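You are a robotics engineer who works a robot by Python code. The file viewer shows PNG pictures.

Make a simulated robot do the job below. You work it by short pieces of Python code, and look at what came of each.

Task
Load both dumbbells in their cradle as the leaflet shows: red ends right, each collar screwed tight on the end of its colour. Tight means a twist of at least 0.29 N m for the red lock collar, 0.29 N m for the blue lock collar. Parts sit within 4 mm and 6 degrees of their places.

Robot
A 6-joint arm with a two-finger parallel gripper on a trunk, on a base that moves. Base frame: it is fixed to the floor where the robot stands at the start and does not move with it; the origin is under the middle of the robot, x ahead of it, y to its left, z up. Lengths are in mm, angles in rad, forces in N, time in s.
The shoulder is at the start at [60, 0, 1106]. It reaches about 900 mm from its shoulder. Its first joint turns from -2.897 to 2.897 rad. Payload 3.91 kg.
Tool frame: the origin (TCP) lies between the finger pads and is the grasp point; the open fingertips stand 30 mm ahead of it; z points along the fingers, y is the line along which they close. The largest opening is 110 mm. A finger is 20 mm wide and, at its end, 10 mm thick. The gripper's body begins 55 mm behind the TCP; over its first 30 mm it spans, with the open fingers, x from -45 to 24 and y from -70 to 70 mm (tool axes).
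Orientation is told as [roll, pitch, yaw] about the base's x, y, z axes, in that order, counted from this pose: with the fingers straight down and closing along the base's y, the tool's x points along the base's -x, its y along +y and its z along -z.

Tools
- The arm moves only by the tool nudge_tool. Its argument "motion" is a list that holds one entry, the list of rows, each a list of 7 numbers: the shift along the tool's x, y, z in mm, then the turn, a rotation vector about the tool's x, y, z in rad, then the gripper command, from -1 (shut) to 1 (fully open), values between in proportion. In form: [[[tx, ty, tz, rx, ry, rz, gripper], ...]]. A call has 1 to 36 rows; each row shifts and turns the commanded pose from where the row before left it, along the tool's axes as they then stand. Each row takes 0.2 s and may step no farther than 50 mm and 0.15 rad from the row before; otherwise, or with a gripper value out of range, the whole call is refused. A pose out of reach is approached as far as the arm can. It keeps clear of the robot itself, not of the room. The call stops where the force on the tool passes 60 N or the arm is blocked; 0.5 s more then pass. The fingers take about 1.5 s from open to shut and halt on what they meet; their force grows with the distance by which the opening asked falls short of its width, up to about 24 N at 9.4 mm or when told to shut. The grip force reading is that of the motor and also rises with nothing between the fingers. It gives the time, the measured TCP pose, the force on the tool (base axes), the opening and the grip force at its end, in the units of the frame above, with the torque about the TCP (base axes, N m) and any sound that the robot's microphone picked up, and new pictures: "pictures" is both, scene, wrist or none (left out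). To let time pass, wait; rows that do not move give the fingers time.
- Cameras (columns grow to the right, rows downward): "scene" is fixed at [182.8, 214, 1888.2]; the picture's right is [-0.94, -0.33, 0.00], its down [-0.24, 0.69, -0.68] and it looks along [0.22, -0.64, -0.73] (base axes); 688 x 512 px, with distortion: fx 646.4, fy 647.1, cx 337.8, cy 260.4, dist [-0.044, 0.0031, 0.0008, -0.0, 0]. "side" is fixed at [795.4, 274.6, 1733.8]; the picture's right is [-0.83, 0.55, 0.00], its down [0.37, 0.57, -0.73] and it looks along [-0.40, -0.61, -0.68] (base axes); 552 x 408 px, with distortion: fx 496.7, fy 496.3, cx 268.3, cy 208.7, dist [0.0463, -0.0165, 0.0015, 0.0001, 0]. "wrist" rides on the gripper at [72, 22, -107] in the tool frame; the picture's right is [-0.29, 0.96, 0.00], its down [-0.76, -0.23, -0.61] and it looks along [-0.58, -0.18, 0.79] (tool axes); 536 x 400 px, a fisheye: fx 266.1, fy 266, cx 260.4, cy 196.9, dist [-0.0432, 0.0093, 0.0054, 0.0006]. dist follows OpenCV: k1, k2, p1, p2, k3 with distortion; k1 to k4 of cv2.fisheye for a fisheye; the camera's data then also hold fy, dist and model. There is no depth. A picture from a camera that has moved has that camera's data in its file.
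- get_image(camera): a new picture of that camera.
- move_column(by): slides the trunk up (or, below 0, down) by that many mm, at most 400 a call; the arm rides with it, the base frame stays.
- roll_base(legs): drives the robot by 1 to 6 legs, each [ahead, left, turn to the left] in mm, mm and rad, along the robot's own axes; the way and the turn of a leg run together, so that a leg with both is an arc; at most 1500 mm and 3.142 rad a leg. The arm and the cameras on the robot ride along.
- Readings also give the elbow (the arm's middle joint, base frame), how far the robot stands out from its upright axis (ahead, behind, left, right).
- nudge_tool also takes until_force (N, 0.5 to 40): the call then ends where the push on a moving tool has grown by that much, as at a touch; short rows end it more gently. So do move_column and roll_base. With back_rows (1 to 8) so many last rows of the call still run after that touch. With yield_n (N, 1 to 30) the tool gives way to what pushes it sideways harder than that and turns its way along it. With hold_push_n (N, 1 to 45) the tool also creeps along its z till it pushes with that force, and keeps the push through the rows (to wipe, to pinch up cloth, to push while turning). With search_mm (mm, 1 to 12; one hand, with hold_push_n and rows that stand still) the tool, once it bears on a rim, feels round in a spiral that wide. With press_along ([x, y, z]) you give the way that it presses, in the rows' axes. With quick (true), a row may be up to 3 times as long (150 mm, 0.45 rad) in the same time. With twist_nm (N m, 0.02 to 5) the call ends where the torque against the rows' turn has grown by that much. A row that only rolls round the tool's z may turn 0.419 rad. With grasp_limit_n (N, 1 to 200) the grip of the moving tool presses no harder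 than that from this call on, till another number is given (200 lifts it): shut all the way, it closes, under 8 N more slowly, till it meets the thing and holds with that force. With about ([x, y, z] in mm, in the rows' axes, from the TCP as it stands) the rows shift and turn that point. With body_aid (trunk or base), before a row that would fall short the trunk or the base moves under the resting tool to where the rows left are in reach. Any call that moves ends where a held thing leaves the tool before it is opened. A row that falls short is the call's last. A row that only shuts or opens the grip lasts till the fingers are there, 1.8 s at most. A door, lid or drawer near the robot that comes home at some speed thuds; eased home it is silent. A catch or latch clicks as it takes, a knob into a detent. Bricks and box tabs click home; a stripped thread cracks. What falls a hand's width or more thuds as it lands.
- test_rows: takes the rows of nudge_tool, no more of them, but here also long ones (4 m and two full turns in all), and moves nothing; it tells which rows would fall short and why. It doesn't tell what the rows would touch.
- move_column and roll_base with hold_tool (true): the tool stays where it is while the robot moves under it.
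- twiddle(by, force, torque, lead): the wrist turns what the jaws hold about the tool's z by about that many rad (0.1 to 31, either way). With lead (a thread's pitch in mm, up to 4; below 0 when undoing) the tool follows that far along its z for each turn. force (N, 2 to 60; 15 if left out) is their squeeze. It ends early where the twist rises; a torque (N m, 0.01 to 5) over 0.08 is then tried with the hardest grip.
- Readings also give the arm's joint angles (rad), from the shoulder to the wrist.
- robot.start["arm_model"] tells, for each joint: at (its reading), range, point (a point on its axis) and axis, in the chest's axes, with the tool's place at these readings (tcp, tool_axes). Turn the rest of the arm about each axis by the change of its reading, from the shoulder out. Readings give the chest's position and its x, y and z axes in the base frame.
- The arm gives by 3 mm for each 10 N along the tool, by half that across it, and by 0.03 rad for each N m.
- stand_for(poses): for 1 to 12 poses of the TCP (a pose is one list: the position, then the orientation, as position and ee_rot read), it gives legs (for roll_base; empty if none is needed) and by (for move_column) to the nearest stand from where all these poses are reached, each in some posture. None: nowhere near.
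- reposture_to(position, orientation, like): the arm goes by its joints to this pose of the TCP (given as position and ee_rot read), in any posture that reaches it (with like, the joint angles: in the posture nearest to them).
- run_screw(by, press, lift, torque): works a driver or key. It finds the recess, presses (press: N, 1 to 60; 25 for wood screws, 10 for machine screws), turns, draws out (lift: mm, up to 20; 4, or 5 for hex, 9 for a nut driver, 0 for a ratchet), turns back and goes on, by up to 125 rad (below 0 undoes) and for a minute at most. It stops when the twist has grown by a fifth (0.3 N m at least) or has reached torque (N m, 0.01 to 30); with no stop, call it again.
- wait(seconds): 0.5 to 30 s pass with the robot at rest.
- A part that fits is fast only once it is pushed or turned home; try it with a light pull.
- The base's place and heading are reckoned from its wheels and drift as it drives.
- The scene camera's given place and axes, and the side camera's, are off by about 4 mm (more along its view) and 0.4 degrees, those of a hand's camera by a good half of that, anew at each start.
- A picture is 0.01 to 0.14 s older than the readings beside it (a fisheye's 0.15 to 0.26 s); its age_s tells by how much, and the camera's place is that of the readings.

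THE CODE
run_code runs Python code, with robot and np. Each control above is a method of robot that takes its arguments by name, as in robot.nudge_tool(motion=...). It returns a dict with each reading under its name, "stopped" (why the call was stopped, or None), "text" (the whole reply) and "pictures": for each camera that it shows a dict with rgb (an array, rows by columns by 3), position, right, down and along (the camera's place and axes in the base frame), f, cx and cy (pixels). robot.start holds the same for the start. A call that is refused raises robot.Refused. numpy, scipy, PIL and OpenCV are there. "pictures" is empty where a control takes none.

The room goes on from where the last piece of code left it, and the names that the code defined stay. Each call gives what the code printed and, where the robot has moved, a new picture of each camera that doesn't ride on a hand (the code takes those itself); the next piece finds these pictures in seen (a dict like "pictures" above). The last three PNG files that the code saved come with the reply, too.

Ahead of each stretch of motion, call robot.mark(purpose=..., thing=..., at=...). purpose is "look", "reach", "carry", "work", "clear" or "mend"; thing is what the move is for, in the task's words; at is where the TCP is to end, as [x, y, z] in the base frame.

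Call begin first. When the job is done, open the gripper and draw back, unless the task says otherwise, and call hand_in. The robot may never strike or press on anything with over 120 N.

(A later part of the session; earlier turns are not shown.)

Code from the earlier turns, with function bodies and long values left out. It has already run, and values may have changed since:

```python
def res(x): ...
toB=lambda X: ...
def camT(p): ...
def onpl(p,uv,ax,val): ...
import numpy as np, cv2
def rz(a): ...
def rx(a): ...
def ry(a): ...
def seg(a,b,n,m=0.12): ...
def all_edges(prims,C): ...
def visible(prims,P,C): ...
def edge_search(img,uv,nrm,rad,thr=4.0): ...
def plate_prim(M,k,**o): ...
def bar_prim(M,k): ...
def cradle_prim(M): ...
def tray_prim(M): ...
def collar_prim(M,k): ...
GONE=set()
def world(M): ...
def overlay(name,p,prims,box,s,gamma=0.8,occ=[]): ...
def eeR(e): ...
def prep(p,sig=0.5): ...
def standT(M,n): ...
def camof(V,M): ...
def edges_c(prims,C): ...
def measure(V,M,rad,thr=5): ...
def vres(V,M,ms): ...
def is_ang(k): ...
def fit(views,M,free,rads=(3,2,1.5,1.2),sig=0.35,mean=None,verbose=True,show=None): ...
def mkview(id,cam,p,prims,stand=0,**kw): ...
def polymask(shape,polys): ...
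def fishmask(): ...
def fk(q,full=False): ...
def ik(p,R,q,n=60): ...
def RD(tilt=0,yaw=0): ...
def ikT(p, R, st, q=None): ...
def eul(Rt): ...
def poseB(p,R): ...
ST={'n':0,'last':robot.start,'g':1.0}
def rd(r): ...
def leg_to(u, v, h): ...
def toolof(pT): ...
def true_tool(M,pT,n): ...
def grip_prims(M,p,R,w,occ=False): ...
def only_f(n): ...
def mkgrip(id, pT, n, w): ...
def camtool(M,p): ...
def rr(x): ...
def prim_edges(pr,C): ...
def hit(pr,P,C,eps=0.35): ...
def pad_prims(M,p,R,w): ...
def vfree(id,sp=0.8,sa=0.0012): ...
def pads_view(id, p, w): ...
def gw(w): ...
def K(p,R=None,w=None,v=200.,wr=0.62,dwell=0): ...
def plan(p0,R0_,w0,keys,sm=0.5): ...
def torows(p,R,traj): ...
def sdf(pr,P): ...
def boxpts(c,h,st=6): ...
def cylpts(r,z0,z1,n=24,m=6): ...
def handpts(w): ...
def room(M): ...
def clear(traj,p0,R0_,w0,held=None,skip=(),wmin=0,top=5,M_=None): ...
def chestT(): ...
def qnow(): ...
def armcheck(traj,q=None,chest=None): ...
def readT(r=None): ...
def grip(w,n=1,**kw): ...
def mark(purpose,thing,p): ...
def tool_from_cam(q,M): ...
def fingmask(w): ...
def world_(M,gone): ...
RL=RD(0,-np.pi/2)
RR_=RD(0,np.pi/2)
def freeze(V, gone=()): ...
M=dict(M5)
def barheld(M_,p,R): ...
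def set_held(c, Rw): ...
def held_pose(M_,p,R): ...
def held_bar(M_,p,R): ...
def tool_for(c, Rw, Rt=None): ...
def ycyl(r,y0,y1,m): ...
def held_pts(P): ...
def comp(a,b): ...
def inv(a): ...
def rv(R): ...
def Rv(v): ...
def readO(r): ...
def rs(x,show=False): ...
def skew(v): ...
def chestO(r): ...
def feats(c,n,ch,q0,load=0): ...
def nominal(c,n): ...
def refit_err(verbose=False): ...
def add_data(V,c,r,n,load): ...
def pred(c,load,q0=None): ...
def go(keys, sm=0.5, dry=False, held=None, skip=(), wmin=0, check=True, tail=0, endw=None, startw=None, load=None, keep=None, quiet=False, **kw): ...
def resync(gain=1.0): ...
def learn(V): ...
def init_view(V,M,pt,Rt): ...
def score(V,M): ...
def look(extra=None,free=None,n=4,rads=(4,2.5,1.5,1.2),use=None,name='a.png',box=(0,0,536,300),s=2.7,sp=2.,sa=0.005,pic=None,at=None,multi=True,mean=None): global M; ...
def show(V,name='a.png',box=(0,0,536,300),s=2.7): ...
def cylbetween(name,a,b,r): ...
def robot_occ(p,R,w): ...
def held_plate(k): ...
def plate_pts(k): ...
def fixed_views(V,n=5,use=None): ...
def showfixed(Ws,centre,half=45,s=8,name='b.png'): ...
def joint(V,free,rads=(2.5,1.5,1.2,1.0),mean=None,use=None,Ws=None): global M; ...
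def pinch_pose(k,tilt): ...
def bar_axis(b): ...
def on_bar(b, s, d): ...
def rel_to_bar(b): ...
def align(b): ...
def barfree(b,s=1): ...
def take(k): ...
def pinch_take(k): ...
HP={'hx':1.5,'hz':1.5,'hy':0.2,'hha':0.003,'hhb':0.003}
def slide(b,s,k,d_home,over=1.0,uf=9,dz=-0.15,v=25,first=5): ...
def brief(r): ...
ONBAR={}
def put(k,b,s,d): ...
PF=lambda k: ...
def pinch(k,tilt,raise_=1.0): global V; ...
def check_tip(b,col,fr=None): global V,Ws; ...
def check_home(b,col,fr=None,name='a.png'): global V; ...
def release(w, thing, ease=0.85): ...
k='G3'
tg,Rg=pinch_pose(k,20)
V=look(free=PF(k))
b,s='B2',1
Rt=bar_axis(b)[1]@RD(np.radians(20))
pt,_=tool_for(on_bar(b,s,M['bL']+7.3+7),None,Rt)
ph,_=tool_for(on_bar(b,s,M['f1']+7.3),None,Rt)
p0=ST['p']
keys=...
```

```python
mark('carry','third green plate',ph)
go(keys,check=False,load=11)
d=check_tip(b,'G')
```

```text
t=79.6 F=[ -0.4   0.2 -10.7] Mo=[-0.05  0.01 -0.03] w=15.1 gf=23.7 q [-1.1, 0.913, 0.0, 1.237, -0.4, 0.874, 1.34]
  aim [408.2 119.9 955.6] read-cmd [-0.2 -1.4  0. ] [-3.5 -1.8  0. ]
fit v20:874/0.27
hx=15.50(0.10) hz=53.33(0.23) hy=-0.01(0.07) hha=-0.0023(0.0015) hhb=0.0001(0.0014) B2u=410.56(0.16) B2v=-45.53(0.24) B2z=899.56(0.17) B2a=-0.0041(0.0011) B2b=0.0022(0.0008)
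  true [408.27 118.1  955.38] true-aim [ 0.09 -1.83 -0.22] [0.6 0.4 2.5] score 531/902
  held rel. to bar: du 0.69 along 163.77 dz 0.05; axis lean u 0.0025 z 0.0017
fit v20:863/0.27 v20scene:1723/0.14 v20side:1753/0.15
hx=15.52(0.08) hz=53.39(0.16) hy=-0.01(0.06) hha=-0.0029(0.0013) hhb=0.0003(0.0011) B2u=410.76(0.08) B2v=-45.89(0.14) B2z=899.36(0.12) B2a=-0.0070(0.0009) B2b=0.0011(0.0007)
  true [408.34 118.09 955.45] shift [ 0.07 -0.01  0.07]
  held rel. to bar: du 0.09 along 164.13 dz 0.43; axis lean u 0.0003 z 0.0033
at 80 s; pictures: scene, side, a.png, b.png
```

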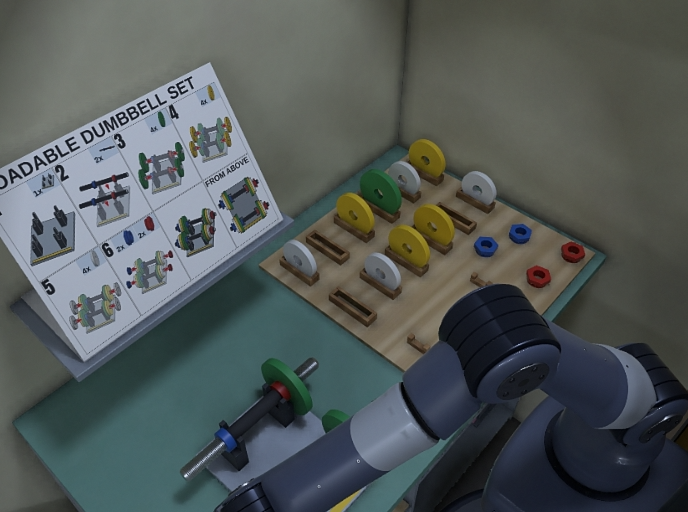

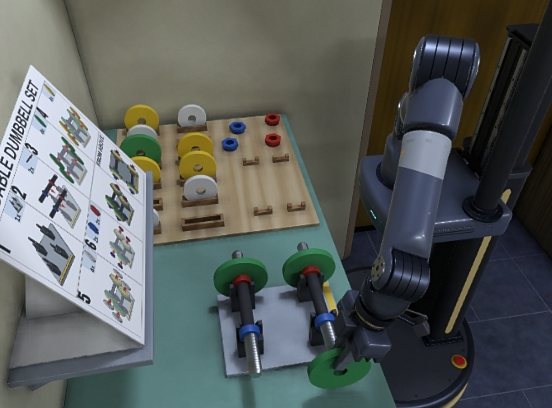

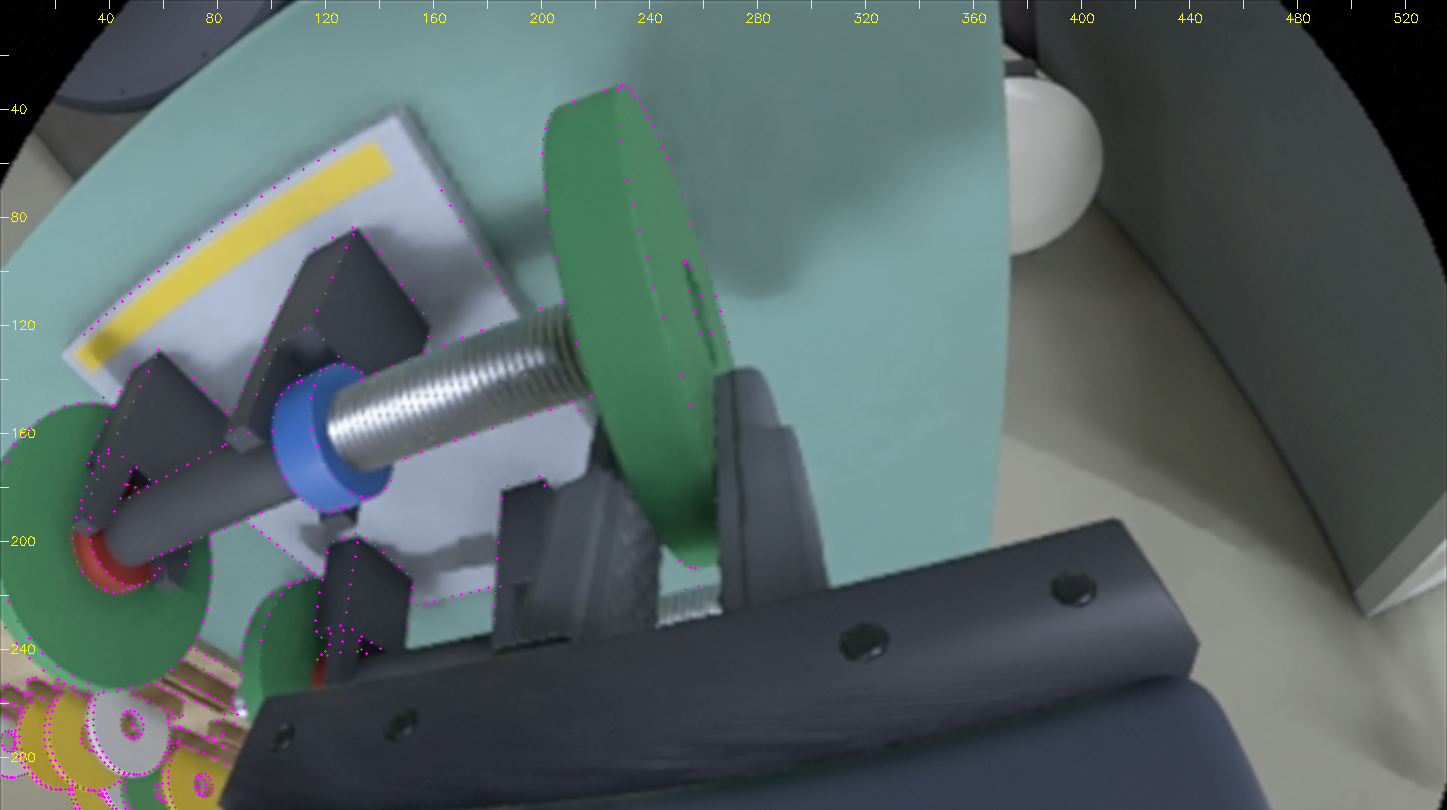

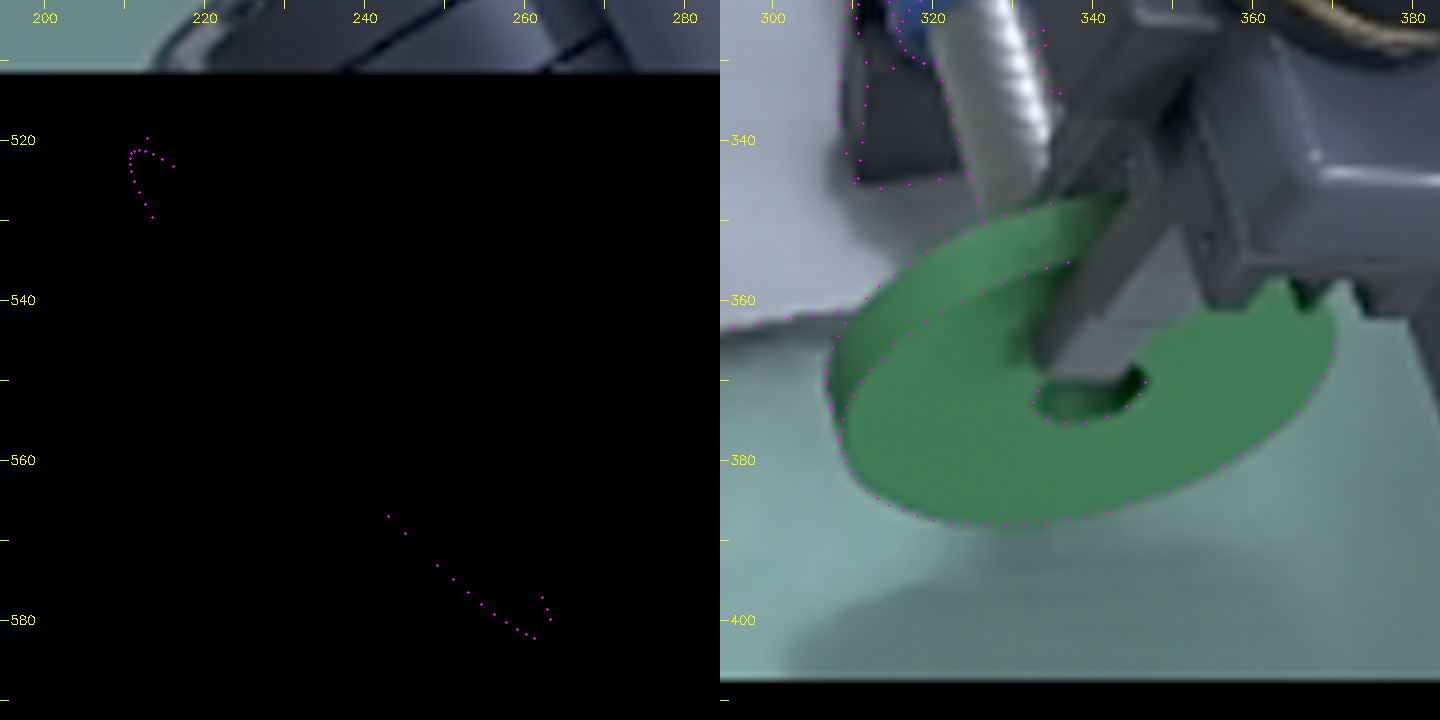

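```python
r=slide(b,s,'G',M['f1']+M['tG']/2,over=4.5,uf=8,dz=0,first=4)
d=check_home(b,'G')
```

```text
held rel. to bar: du 0.09 along 164.13 dz 0.43; axis lean u 0.0003 z 0.0033
t=84.3 F=[ -0.6   1.1 -10.7] Mo=[-0.02  0.01 -0.01] w=15.1 gf=24.2 q [-1.016, 0.763, 0.0, 1.541, -0.454, 0.707, 1.344]
  >> stopped in row 20: the force on the tool changed by as much as was asked; the commanded pose now lies on the row's line, as far along as the tool got
  aim [407.6  29.5 954.9] read-cmd [ 1.2 -0.  -0.6] [-0.4 -1.3  1.4]
fit v21:804/0.30
hx=15.35(0.11) hz=53.28(0.28) hy=-0.05(0.09) hha=-0.0021(0.0017) hhb=0.0015(0.0013) B2u=411.04(0.11) B2v=-48.04(0.13) B2a=-0.0071(0.0010)
  true [408.03  30.75 954.  ] true-aim [ 0.4   1.28 -0.92] [ 4.1  1.3 -1.6] score 478/832
  held rel. to bar: du 0.14 along 78.94 dz -0.76; axis lean u 0.0003 z 0.0050
at 84 s; pictures: scene, side, a.png
```

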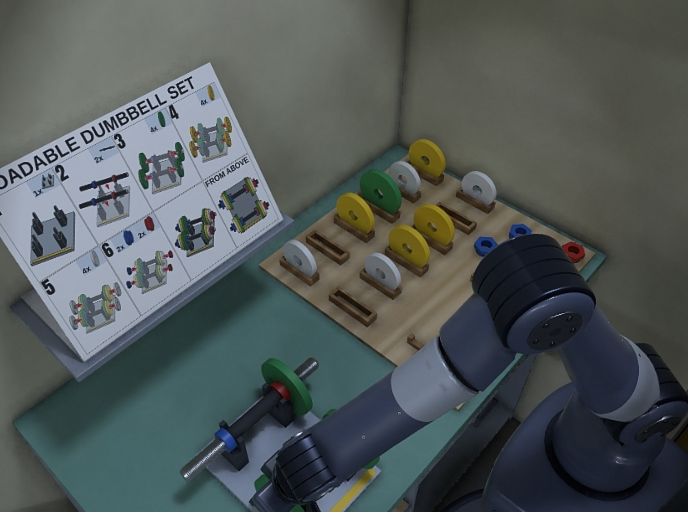

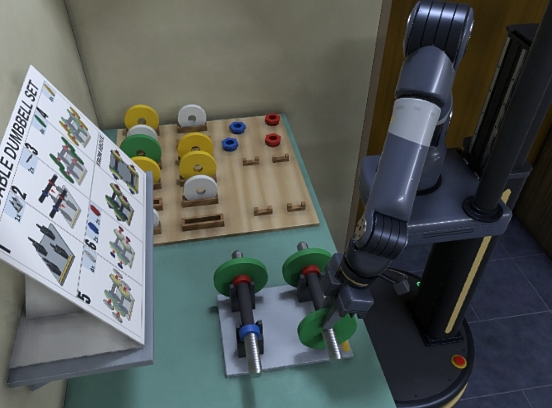

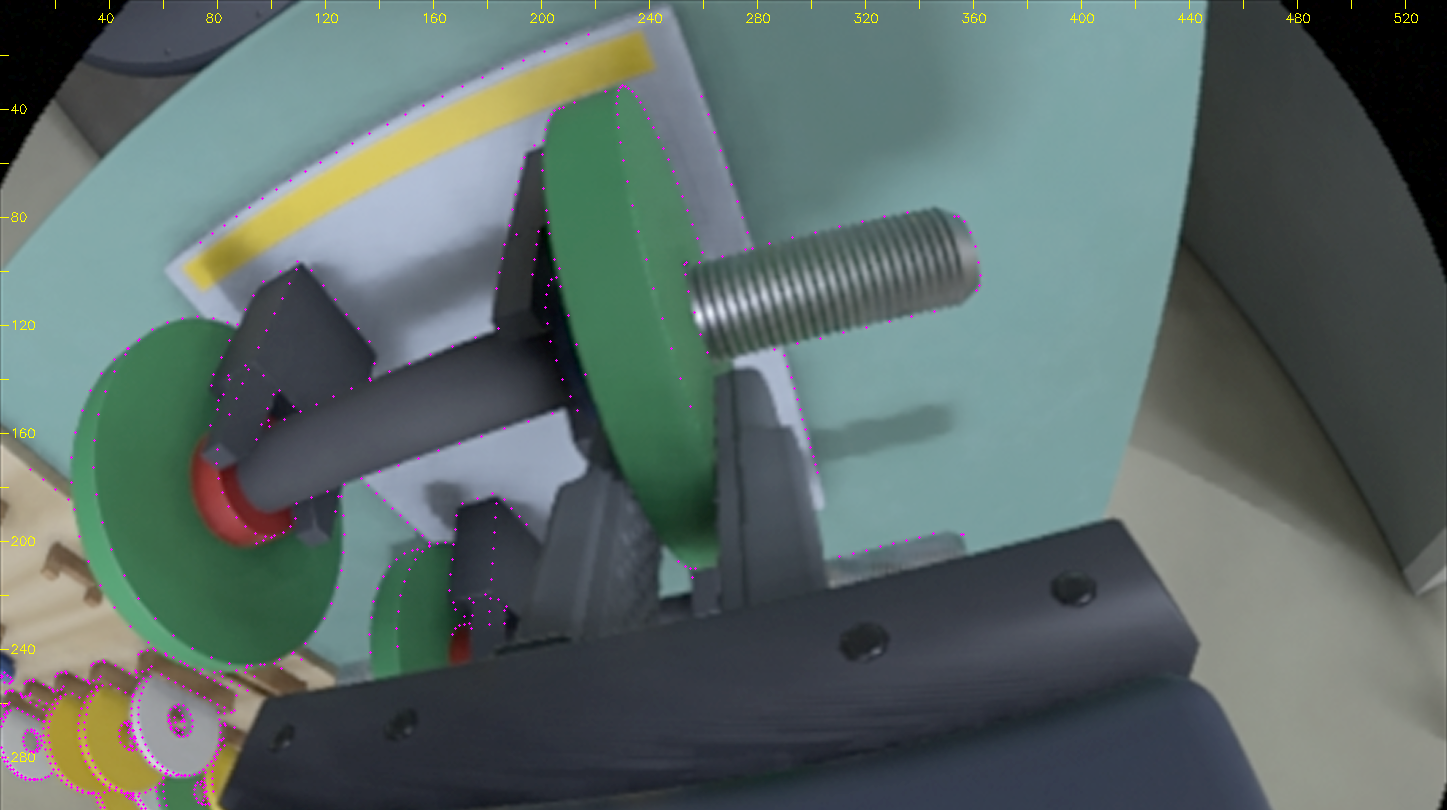

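```python
exec(r'''
def plate_prim(M,k,**o):
    if k in ONBAR:
        b,s=ONBAR[k]; R=rz(M[b+'a'])@rx(M[b+'b']); c=np.array([M[b+'u'],M[b+'v'],M[b+'z']-0.8])+s*M[k+'d']*R[:,1]; R=R@rz(M[k+'a'])@rx(M[k+'b'])
    else: c=np.array([M[k+'u'],M[k+'v'],M[k+'z']]); R=rz(M[k+'a'])@rx(M[k+'b'])
    return [('cyl',k,c,R,(M['R'+k[0]],M['t'+k[0]]/2,M['rh']),dict(n=48,**o))]
def put(k,b,s,d):
    M.update({k+'d':d,k+'a':0.,k+'b':0.}); GONE.discard(k); ONBAR[k]=(b,s); ST['load']=0
def survey(V,ks=None):
    fr={**barfree('B1',2),**barfree('B2',2),'cu':0.5,'cv':0.5,'cyaw':0.003}
    for k in (ks or ONBAR): fr.update({k+'d':1,k+'a':0.01,k+'b':0.01})
    return joint(V,fr)
''')
put('G1','B1',-1,78.4); put('G2','B2',-1,78.4); put('G3','B2',1,78.7)
release(27,'third green plate')
k='G4'; tg,Rg=pinch_pose(k,27)
mark('reach','fourth green plate',tg)
p0=ST['p']
keys=[K(p0-ST['R'][:,2]*60,None,30,v=120),K((560,-400,1025),Rg,40,v=235),K(tg-Rg[:,2]*70,v=200),K(tg-Rg[:,2]*42,v=100)]
go(keys,dry=True)
go(keys,check=False)
V=look(free=PF(k)); learn(V)
Ws=survey(V)
```

```text
t=84.9 F=[-0.2  0.2 -4. ] Mo=[0.   0.   0.02] w=27.0 gf=0.1 q [-1.014, 0.761, 0.0, 1.541, -0.456, 0.705, 1.346]
25 rows; fing/G3 6.1@2 fing/B2f 8.3@0 fing/G4 14.8@24 fing/B2h 15.5@0 fing/B2e 15.7@0 fing/prong 25.9@0 fing/G2 30.9@6
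   ikerr 0.0 qmin [-1.04  0.39  0.68 -0.45  0.4  -0.6 ] qmax [0.47 1.16 1.92 0.27 0.89 1.34] maxstep 0.23 arm:{}
   every row is in reach
t=90.4 F=[-0.4 -0.5 -0.1] Mo=[ 0.02  0.01 -0.03] w=39.0 gf=0.1 q [0.457, 1.155, 0.0, 0.698, 0.251, 0.88, -0.583]
  aim [ 757.2 -652.2  975.9] read-cmd [-1.3  0.7  2.4] [-5.1 -4.2  3.4]
fit v22:553/0.29
G4u=782.73(0.23) G4v=-652.40(0.08) G4z=882.70(0.22) G4a=-0.0008(0.0014) G4b=-0.0009(0.0017)
  true [ 756.1  -651.86  975.08] true-aim [-1.09  0.33 -0.86] [-4.6 -3.   1.1] score 338/568
fit v22:549/0.29 v22scene:1702/0.15 v22side:1618/0.16
B1u=562.05(0.06) B1v=-46.25(0.10) B1z=898.86(0.15) B1a=-0.0099(0.0007) B1b=0.0004(0.0012) B2u=410.94(0.06) B2v=-47.17(0.11) B2z=899.13(0.15) B2a=-0.0062(0.0007) B2b=0.0013(0.0012) cu=486.39(0.06) cv=-46.84(0.07) cyaw=0.0005(0.0008) G1d=78.42(0.15) G1a=-0.0048(0.0027) G1b=-0.0048(0.0029) G2d=78.25(0.15) G2a=-0.0001(0.0026) G2b=-0.0047(0.0028) G3d=78.29(0.14) G3a=-0.0004(0.0028) G3b=-0.0016(0.0025)
  true [ 756.05 -651.85  975.05] shift [-0.05  0.01 -0.03]
at 90 s; pictures: scene, side, a.png
```

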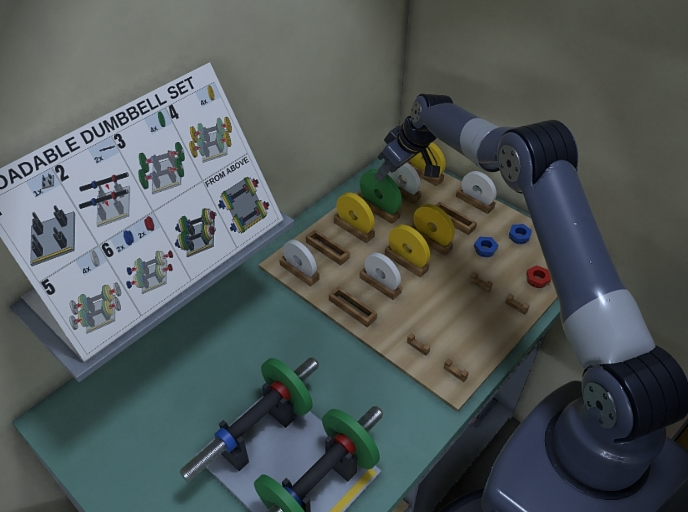

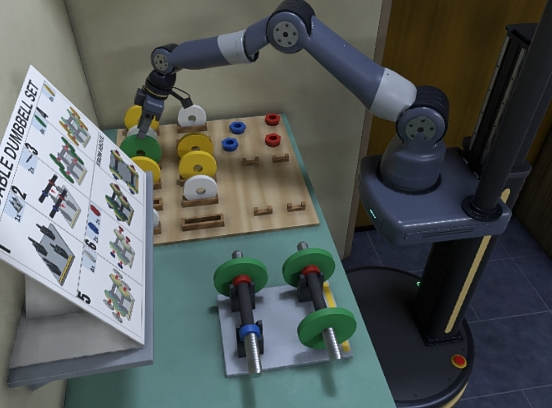

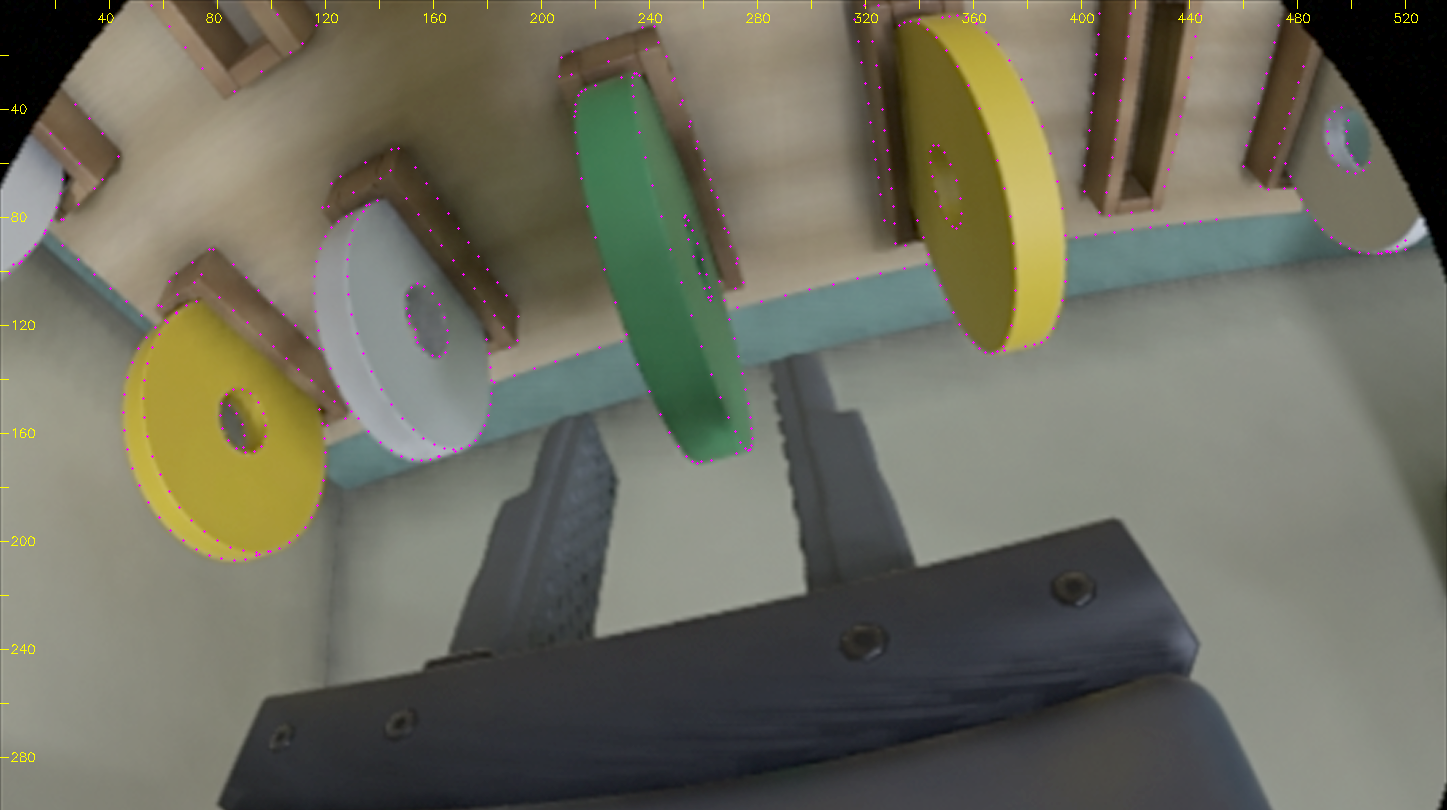

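```python
pinch('G4',27,raise_=1.5)
b,s='B1',1
Rt=bar_axis(b)[1]@RD(np.radians(27))
pt,_=tool_for(on_bar(b,s,M['bL']+7.3+7),None,Rt); ph,_=tool_for(on_bar(b,s,M['f1']+7.3),None,Rt)
p0=ST['p']
keys=[K(p0+[0,0,38],v=70),K(p0+[-42,0,125],Rt,v=160),K((590,-520,1095),v=210),K((545,-120,1098),v=235),K(pt+[-5,-20,115],v=220),K(pt+[0,22,70],v=160),K(pt+[0,20,0],v=130),K(pt,v=45)]
tr=go(keys,held=held_pts(plate_pts('G')),wmin=15,load=11,dry=True)
```

```text
6 rows; fing/G4 7.6@5 body/G4 51.4@5 body/Y2 54.7@5 fing/Y3 55.0@4 fing/W4 57.5@5 body/Y3 68.6@5 body/Y1 69.6@5
t=92.6 F=[2.5 0.8 0.1] Mo=[-0.05 -0.02 -0.03] w=15.0 gf=23.6 q [0.443, 1.271, 0.0, 0.571, 0.237, 0.894, -0.555]
  aim [ 775.9 -652.4  940.1] read-cmd [0.2 0.2 1.2] [-5.1  2.5 -2.3]
fit v23:445/0.29
G4u=782.70(0.13) G4v=-652.47(0.08) G4z=882.78(0.15) G4a=-0.0096(0.0018) G4b=-0.0034(0.0024)
  true [ 776.65 -652.35  939.57] true-aim [ 0.73  0.05 -0.5 ] [-1.6  1.8 -4. ] score 265/458
in hand [20.3  -0.   53.38]
34 rows; held/B1t 8.7@33 held/B1e 11.2@33 fing/B1e 13.2@33 held/rack 15.3@3 fing/B1t 16.2@33 held/table 24.9@31 held/G1 25.2@20
   ikerr 0.0 qmin [-0.95  0.35  0.57 -0.47  0.64 -0.57] qmax [0.47 1.26 1.69 0.25 1.1  1.17] maxstep 0.18 arm:{}
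   every row is in reach
at 93 s; pictures: scene, side
```

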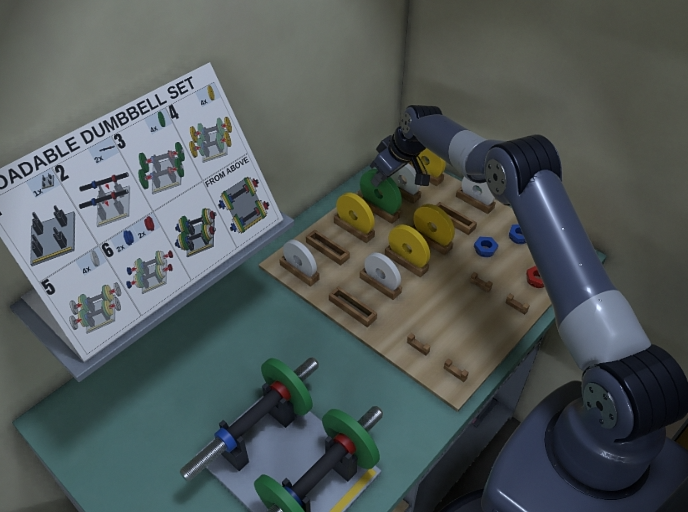

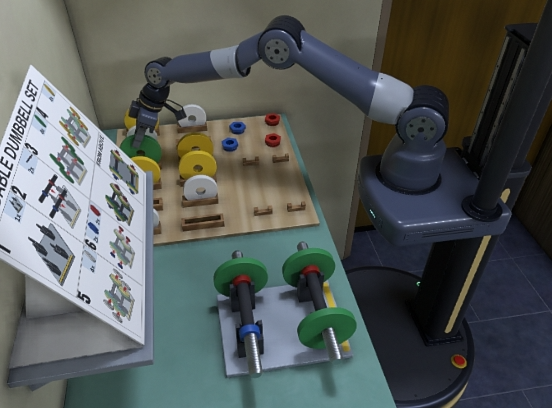

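```python
mark('carry','fourth green plate',ph)
go(keys,check=False,load=11)
d=check_tip(b,'G')
c,Rw=held_pose(M,ST['p'],ST['R']); ph2,_=tool_for(on_bar(b,s,78),None,ST['R'])
print(clear([(ph2,ST['R'],15)],ST['p'],ST['R'],15))
```

```text
t=100.6 F=[ -0.5  -0.4 -10.1] Mo=[0.03 0.   0.  ] w=15.0 gf=24.5 q [-0.918, 1.096, 0.0, 0.897, -0.471, 0.911, 1.169]
  aim [557.5 119.8 955.7] read-cmd [-1.5 -0.3 -0.2] [-3.5 -2.8  4. ]
fit v24:571/0.27
hx=20.25(0.09) hz=53.50(0.34) hy=-0.04(0.07) hha=-0.0040(0.0016) hhb=0.0006(0.0012) B1u=561.67(0.14) B1v=-46.15(0.22) B1z=898.80(0.18) B1a=-0.0093(0.0009) B1b=0.0010(0.0007)
  true [556.66 119.98 955.41] true-aim [-0.88  0.22 -0.29] [ 1.  -3.4  4. ] score 366/588
  held rel. to bar: du -0.12 along 166.14 dz -0.40; axis lean u -0.0002 z 0.0028
fit v24:569/0.27 v24scene:1507/0.13 v24side:1473/0.15
hx=20.35(0.08) hz=53.96(0.20) hy=-0.07(0.05) hha=-0.0037(0.0013) hhb=0.0012(0.0010) B1u=562.03(0.07) B1v=-46.34(0.11) B1z=898.81(0.14) B1a=-0.0103(0.0007) B1b=0.0010(0.0007)
  true [556.85 119.91 955.64] shift [ 0.18 -0.07  0.23]
  held rel. to bar: du -0.35 along 166.26 dz -0.63; axis lean u -0.0016 z 0.0037
fing/B1f 6.5@0 fing/B1e 13.2@0 fing/B1h 14.6@0 fing/B1t 16.2@0 fing/prong 26.1@0 body/G3 42.0@0 body/B1f 89.2@0
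at 101 s; pictures: scene, side, a.png, b.png
```

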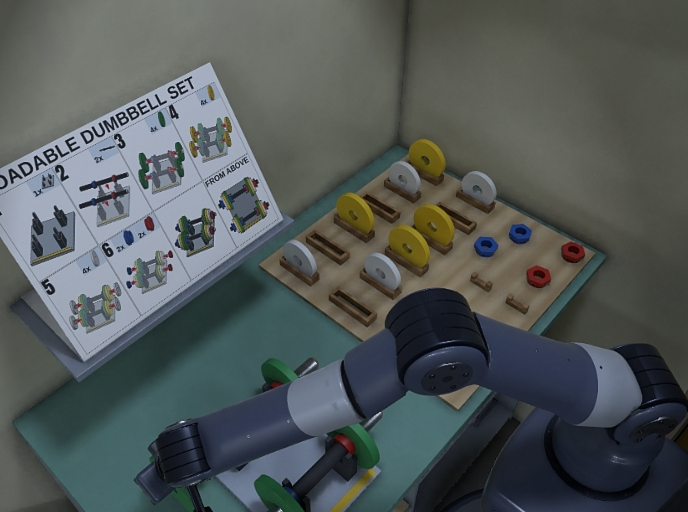

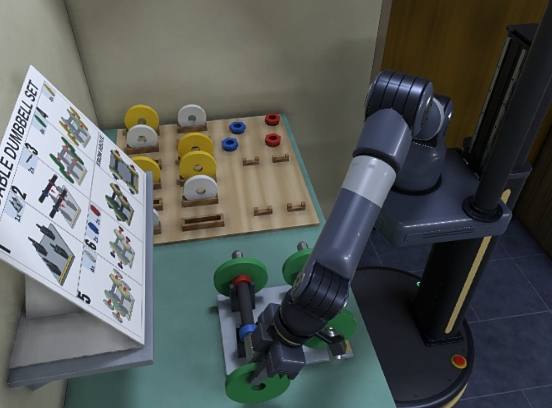

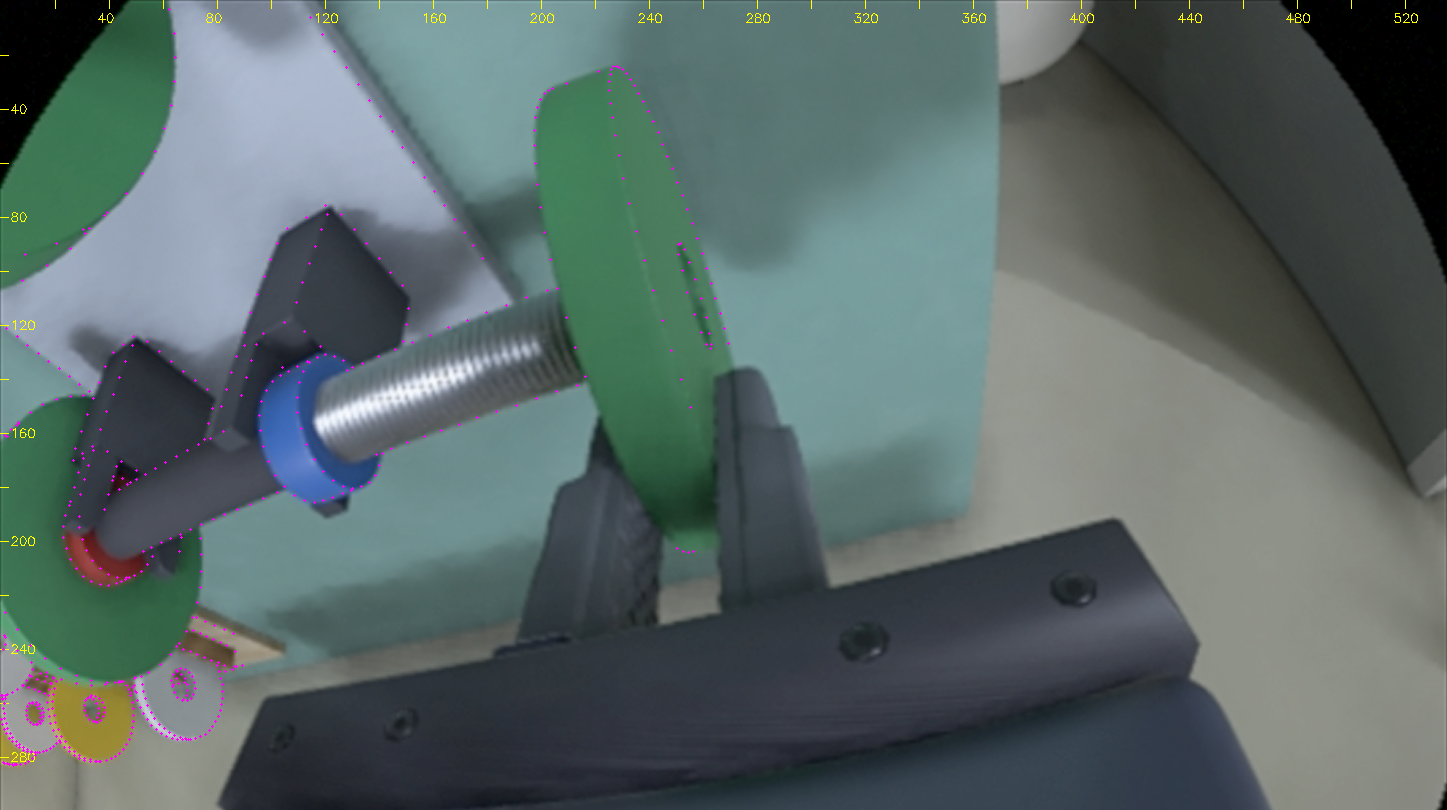

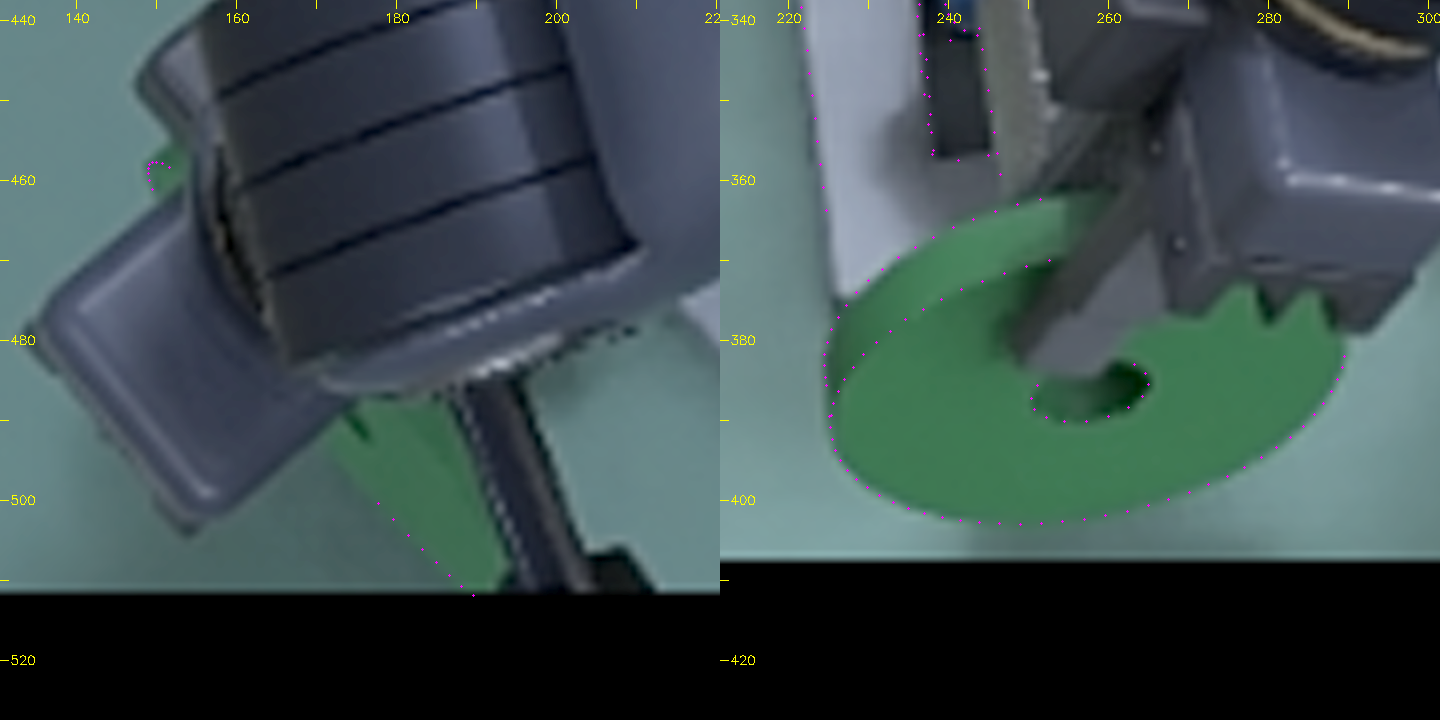

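```python
r=slide(b,s,'G',M['f1']+M['tG']/2,over=4.0,uf=8,dz=0,first=5)
d=check_home(b,'G')
```

```text
held rel. to bar: du -0.35 along 166.26 dz -0.63; axis lean u -0.0016 z 0.0037
t=105.0 F=[  0.3   7.6 -12.8] Mo=[0.25 0.01 0.06] w=15.0 gf=23.4 q [-0.817, 0.929, 0.0, 1.234, -0.522, 0.716, 1.18]
  aim [556.2  27.7 956.2] read-cmd [0.4 3.2 1.1] [ 7.  -3.4  0.9]
fit v25:673/0.25
hx=20.17(0.10) hz=53.59(0.28) hy=-0.09(0.08) hha=-0.0038(0.0017) hhb=0.0021(0.0012) B1u=562.23(0.13) B1v=-46.94(0.11) B1a=-0.0133(0.0007)
  true [555.99  31.04 956.93] true-aim [-0.25  3.35  0.74] [14.  -3.2  3.5] score 426/692
  held rel. to bar: du -0.56 along 78.56 dz 1.17; axis lean u -0.0068 z 0.0149
at 105 s; pictures: scene, side, a.png
```

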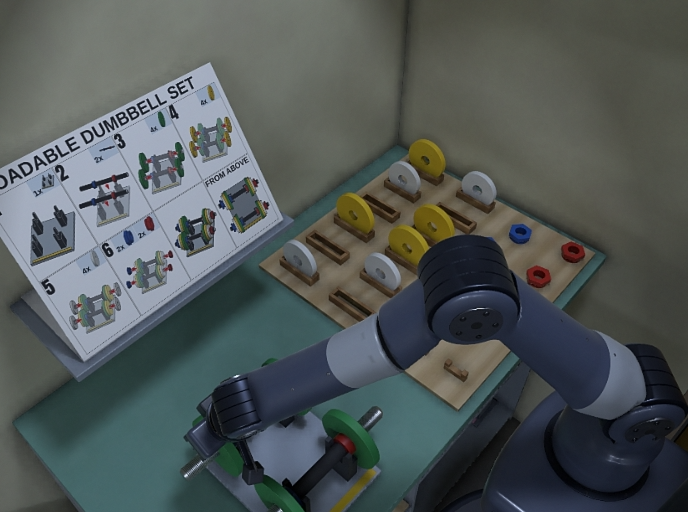

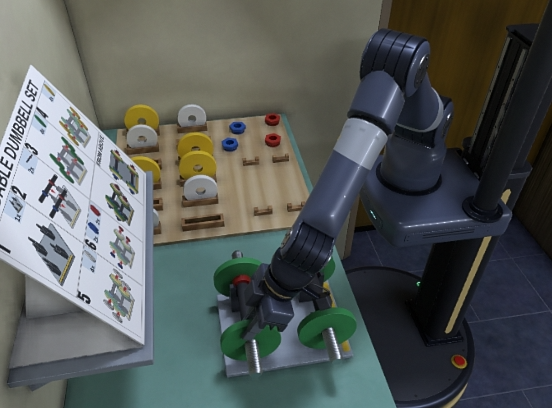

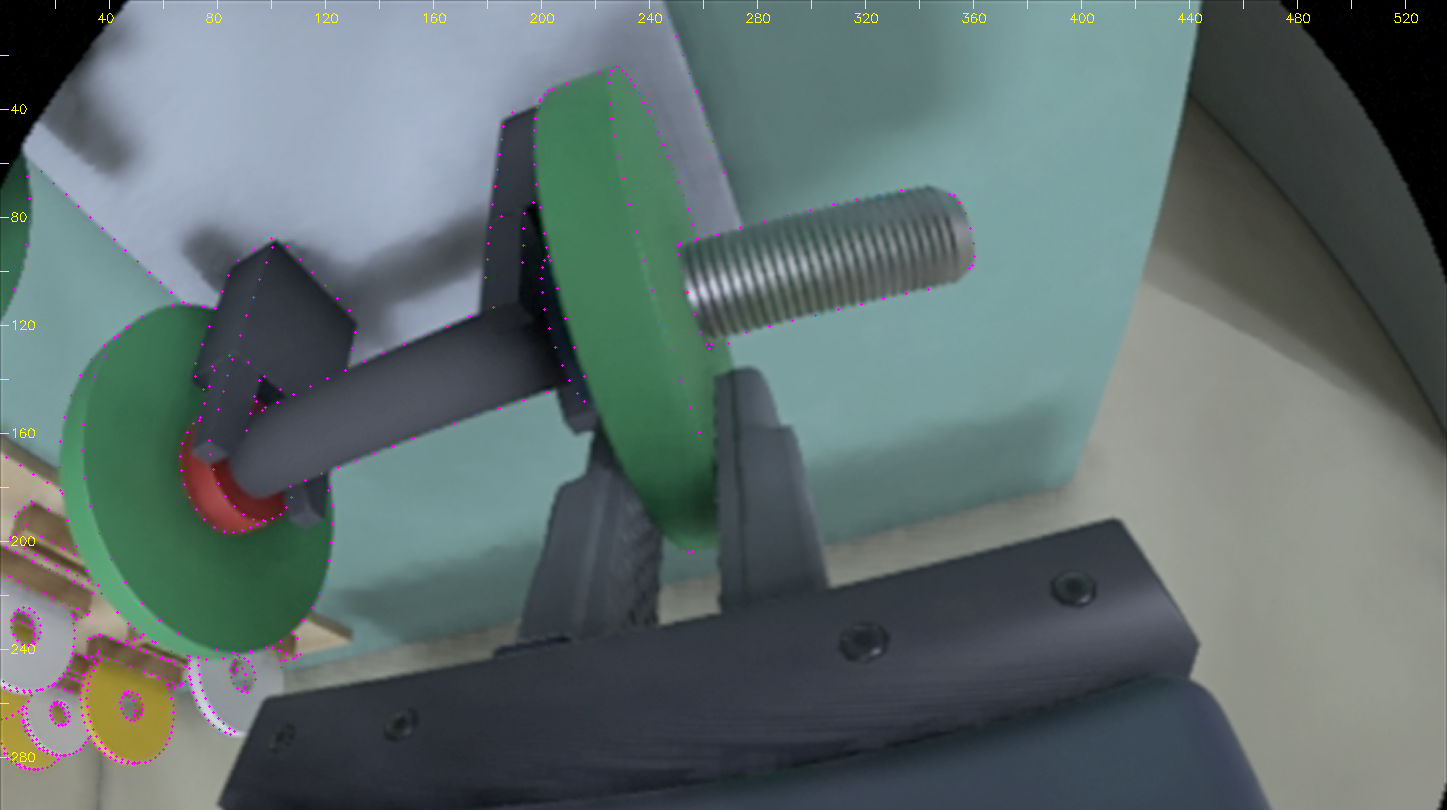

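```python
def RDia(s,tilt): return ry(-np.radians(tilt))@(RL if s<0 else RR_)
def dia_pose(k,s,tilt,zc):
    R=RDia(s,tilt); c=np.array([M[k+'u'],M[k+'v'],M[k+'z']]); return c-R@[11-M['t'+k[0]]/2,0,zc],R
put('G4','B1',1,78.4)
for k,s_,t_,zc in (('Y1',1,0,15),('Y2',1,0,15),('Y3',-1,15,19),('W1',1,0,15),('W3',1,12,19)):
    p,R=dia_pose(k,s_,t_,zc); w=110 if k[0]=='Y' else 102
    print(k,clear([(p,R,w)],p-R[:,2]*50,R,w),'\n   ',armcheck([(p,R,w),(p+[-30,0,125],R,w)]))
chB=(chestT()[0]+[5,-200,0],chestT()[1])
for k,s_,t_,zc in (('Y4',-1,17,20),('W4',-1,13,19),('W2',-1,0,15)):
    p,R=dia_pose(k,s_,t_,zc); w=110 if k[0]=='Y' else 102
    print(k,clear([(p,R,w)],p-R[:,2]*50,R,w),'\n   ',armcheck([(p,R,w),(p+[-30,0,125],R,w)],chest=chB))
for b_,s_,t_ in (('B1',1,12),('B2',1,0),('B1',-1,0),('B2',-1,0)):
    R=RDia(s_,t_); f=lambda d:on_bar(b_,s_,d)-R@[4,0,15]
    print(b_,s_,clear([(f(92.6),R,110)],f(170),R,110),'\n   ',armcheck([(f(185),R,110),(f(92),R,110)],q=[0,0.8,1.3,0,1,-s_*1.5]))
```

```text
Y1 fing/Y1 3.2@0 body/Y1 18.2@0 fing/rack 19.2@0 fing/Y3 36.1@0 fing/tray 37.8@0 fing/table 45.8@0 body/W1 57.2@0 
    ikerr 0.0 qmin [ 0.35  0.8   1.11 -0.01  0.98 -1.94] qmax [ 0.37  1.06  1.18 -0.01  1.17 -1.92] maxstep 0.26 arm:{}
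Y2 fing/Y2 3.2@0 body/Y2 18.2@0 fing/rack 19.1@0 fing/tray 37.8@0 fing/table 45.8@0 body/Y1 45.9@0 fing/b1 46.0@0 
    ikerr 0.0 qmin [ 0.49  0.9   0.91 -0.01  1.08 -2.09] qmax [ 0.52  1.15  0.99 -0.01  1.26 -2.06] maxstep 0.25 arm:{}
Y3 fing/Y3 3.2@0 fing/rack 9.3@0 body/Y3 22.2@0 fing/tray 25.0@0 fing/Y1 30.2@0 fing/table 33.0@0 body/Y1 48.8@0 
    ikerr 0.0 qmin [0.31 1.08 0.53 0.08 1.03 1.22] qmax [0.32 1.34 0.67 0.09 1.16 1.22] maxstep 0.26 arm:{}
W1 fing/W1 6.0@0 fing/rack 11.2@0 body/W1 25.0@0 fing/tray 29.8@0 fing/table 37.8@0 body/Y1 51.4@0 fing/Y1 78.0@0 
    ikerr 0.0 qmin [ 0.19  0.75  1.22 -0.01  0.91 -1.77] qmax [ 0.2   1.02  1.3  -0.01  1.1  -1.76] maxstep 0.28 arm:{}
W3 fing/W3 6.0@0 fing/rack 7.0@0 body/shelf 16.7@0 body/bracket 20.7@0 fing/tray 22.5@0 body/leaflet 27.1@0 body/W3 29.0@0 
    ikerr 0.0 qmin [ 0.02  1.01  0.69 -0.    0.98 -1.59] qmax [ 0.02  1.27  0.82 -0.    1.12 -1.59] maxstep 0.26 arm:{'shelf': 11, 'leaflet': 23, 'bracket': 47}
Y4 fing/Y4 3.2@0 fing/rack 7.9@0 body/wallR 13.7@0 body/Y4 23.2@0 fing/tray 23.5@0 fing/table 31.5@0 fing/W2 38.1@0 
    ikerr 0.0 qmin [0.42 1.14 0.39 0.13 1.08 1.1 ] qmax [0.44 1.4  0.55 0.13 1.19 1.1 ] maxstep 0.27 arm:{'wallR': 15}
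W4 fing/rack 5.5@0 fing/W4 6.0@0 fing/tray 20.8@0 fing/table 28.8@0 body/W4 29.0@0 body/Y4 44.5@0 fing/Y4 69.9@0 
    ikerr 0.0 qmin [0.28 1.07 0.55 0.07 1.04 1.25] qmax [0.3  1.33 0.7  0.07 1.16 1.25] maxstep 0.26 arm:{}
W2 fing/W2 6.0@0 fing/rack 11.7@0 body/wallR 13.8@0 body/W2 25.0@0 fing/tray 30.4@0 fing/table 38.4@0 fing/Y4 40.3@0 
    ikerr 0.0 qmin [ 0.48  0.88  0.96 -0.01  1.04  1.06] qmax [ 0.51  1.14  1.04 -0.01  1.22  1.09] maxstep 0.26 arm:{'wallR': 15}
B1 1 fing/G4 0.1@0 body/G4 12.9@0 fing/G3 22.0@0 fing/post 29.7@0 fing/B1f 38.5@0 fing/prong 40.2@0 fing/B1e 42.4@0 
    ikerr 0.0 qmin [-0.88  1.09  0.55 -0.18  0.93 -0.7 ] qmax [-0.78  1.3   0.99 -0.17  1.17 -0.64] maxstep 0.43 arm:{}
B2 1 fing/G3 0.6@0 body/G3 12.9@0 fing/G4 25.6@0 fing/post 34.3@0 fing/B2f 38.7@0 fing/B2e 42.6@0 fing/prong 42.9@0 
    ikerr 0.0 qmin [-1.01  0.92  0.96  0.    0.91 -0.66] qmax [-0.92  1.09  1.32  0.    1.1  -0.56] maxstep 0.36 arm:{}
B1 -1 fing/G1 -0.2@0 body/G1 12.9@0 fing/G2 24.3@0 fing/post 34.2@0 fing/B1f 38.5@0 fing/B1e 42.4@0 fing/prong 43.1@0 
    ikerr 0.0 qmin [-0.44  0.85  1.33 -0.    0.83  1.84] qmax [-0.27  0.91  1.47 -0.    0.9   2.01] maxstep 0.18 arm:{}
B2 -1 fing/G2 0.6@0 body/G2 12.9@0 fing/G1 24.5@0 fing/post 34.8@0 fing/B2f 38.7@0 fing/B2e 42.6@0 fing/prong 43.5@0 
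    ikerr 0.0 qmin [-0.61  0.62  1.82 -0.    0.56  1.95] qmax [-0.38  0.68  1.97 -0.    0.64  2.18] maxstep 0.23 arm:{}
at 105 s; pictures: none, as the robot has not moved
```

```python
release(27,'fourth green plate')
k='Y1'; s=1; tg,Rg=dia_pose(k,s,0,15)
mark('reach','yellow plate',tg)
p0=ST['p']
keys=[K(p0-ST['R'][:,2]*60,None,30,v=120),K((575,-300,1022),RD(0.2,0.9),85,v=235),K(tg-Rg[:,2]*112,Rg,110,v=200),K(tg-Rg[:,2]*55,v=110)]
go(keys,dry=True)
go(keys,check=False)
V=look(free=PF(k)); learn(V)
Ws=survey(V)
```

```text
t=105.7 F=[-0.1 -0.4  0.9] Mo=[ 0.01  0.   -0.02] w=26.8 gf=0.1 q [-0.819, 0.934, 0.0, 1.223, -0.52, 0.731, 1.171]
22 rows; fing/G4 5.3@2 fing/B1f 11.9@0 fing/Y1 16.2@21 fing/B1h 19.1@0 fing/B1e 19.6@0 fing/G1 27.8@6 fing/prong 28.8@0
   ikerr 0.0 qmin [-0.84  0.58  1.08 -0.53  0.63 -1.92] qmax [0.35 0.97 1.58 0.17 1.17 1.18] maxstep 0.32 arm:{}
   every row is in reach
t=110.4 F=[-0.1  0.4  0.4] Mo=[ 0.   -0.03 -0.04] w=108.7 gf=0.1 q [0.335, 0.962, 0.0, 1.108, -0.019, 1.072, -1.894]
  aim [ 625.9 -557.4  947. ] read-cmd [-0.3  1.   2.4] [-4.1 -2.4 -0.4]
fit v26:437/0.25
Y1u=626.27(0.10) Y1v=-561.53(0.11) Y1z=877.01(0.23) Y1a=-0.0038(0.0021) Y1b=0.0044(0.0027)
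  true [ 626.21 -557.78  950.81] true-aim [ 0.31 -0.38  3.8 ] [-8.6  0.6 -5.5] score 264/451
fit v26:435/0.25 v26scene:1544/0.14 v26side:1550/0.15
B1u=562.17(0.06) B1v=-46.32(0.10) B1z=898.85(0.14) B1a=-0.0114(0.0007) B1b=0.0005(0.0012) B2u=410.94(0.06) B2v=-47.16(0.11) B2z=899.13(0.15) B2a=-0.0063(0.0007) B2b=0.0014(0.0012) cu=486.32(0.08) cv=-46.75(0.08) cyaw=0.0016(0.0010) G1d=78.45(0.16) G1a=-0.0048(0.0027) G1b=-0.0052(0.0029) G2d=78.27(0.15) G2a=-0.0005(0.0026) G2b=-0.0049(0.0028) G3d=78.25(0.14) G3a=-0.0003(0.0028) G3b=-0.0021(0.0026) G4d=78.28(0.12) G4a=-0.0017(0.0022) G4b=-0.0011(0.0023)
  true [ 626.21 -557.77  950.85] shift [0.01 0.01 0.04]
at 110 s; pictures: scene, side, a.png
```

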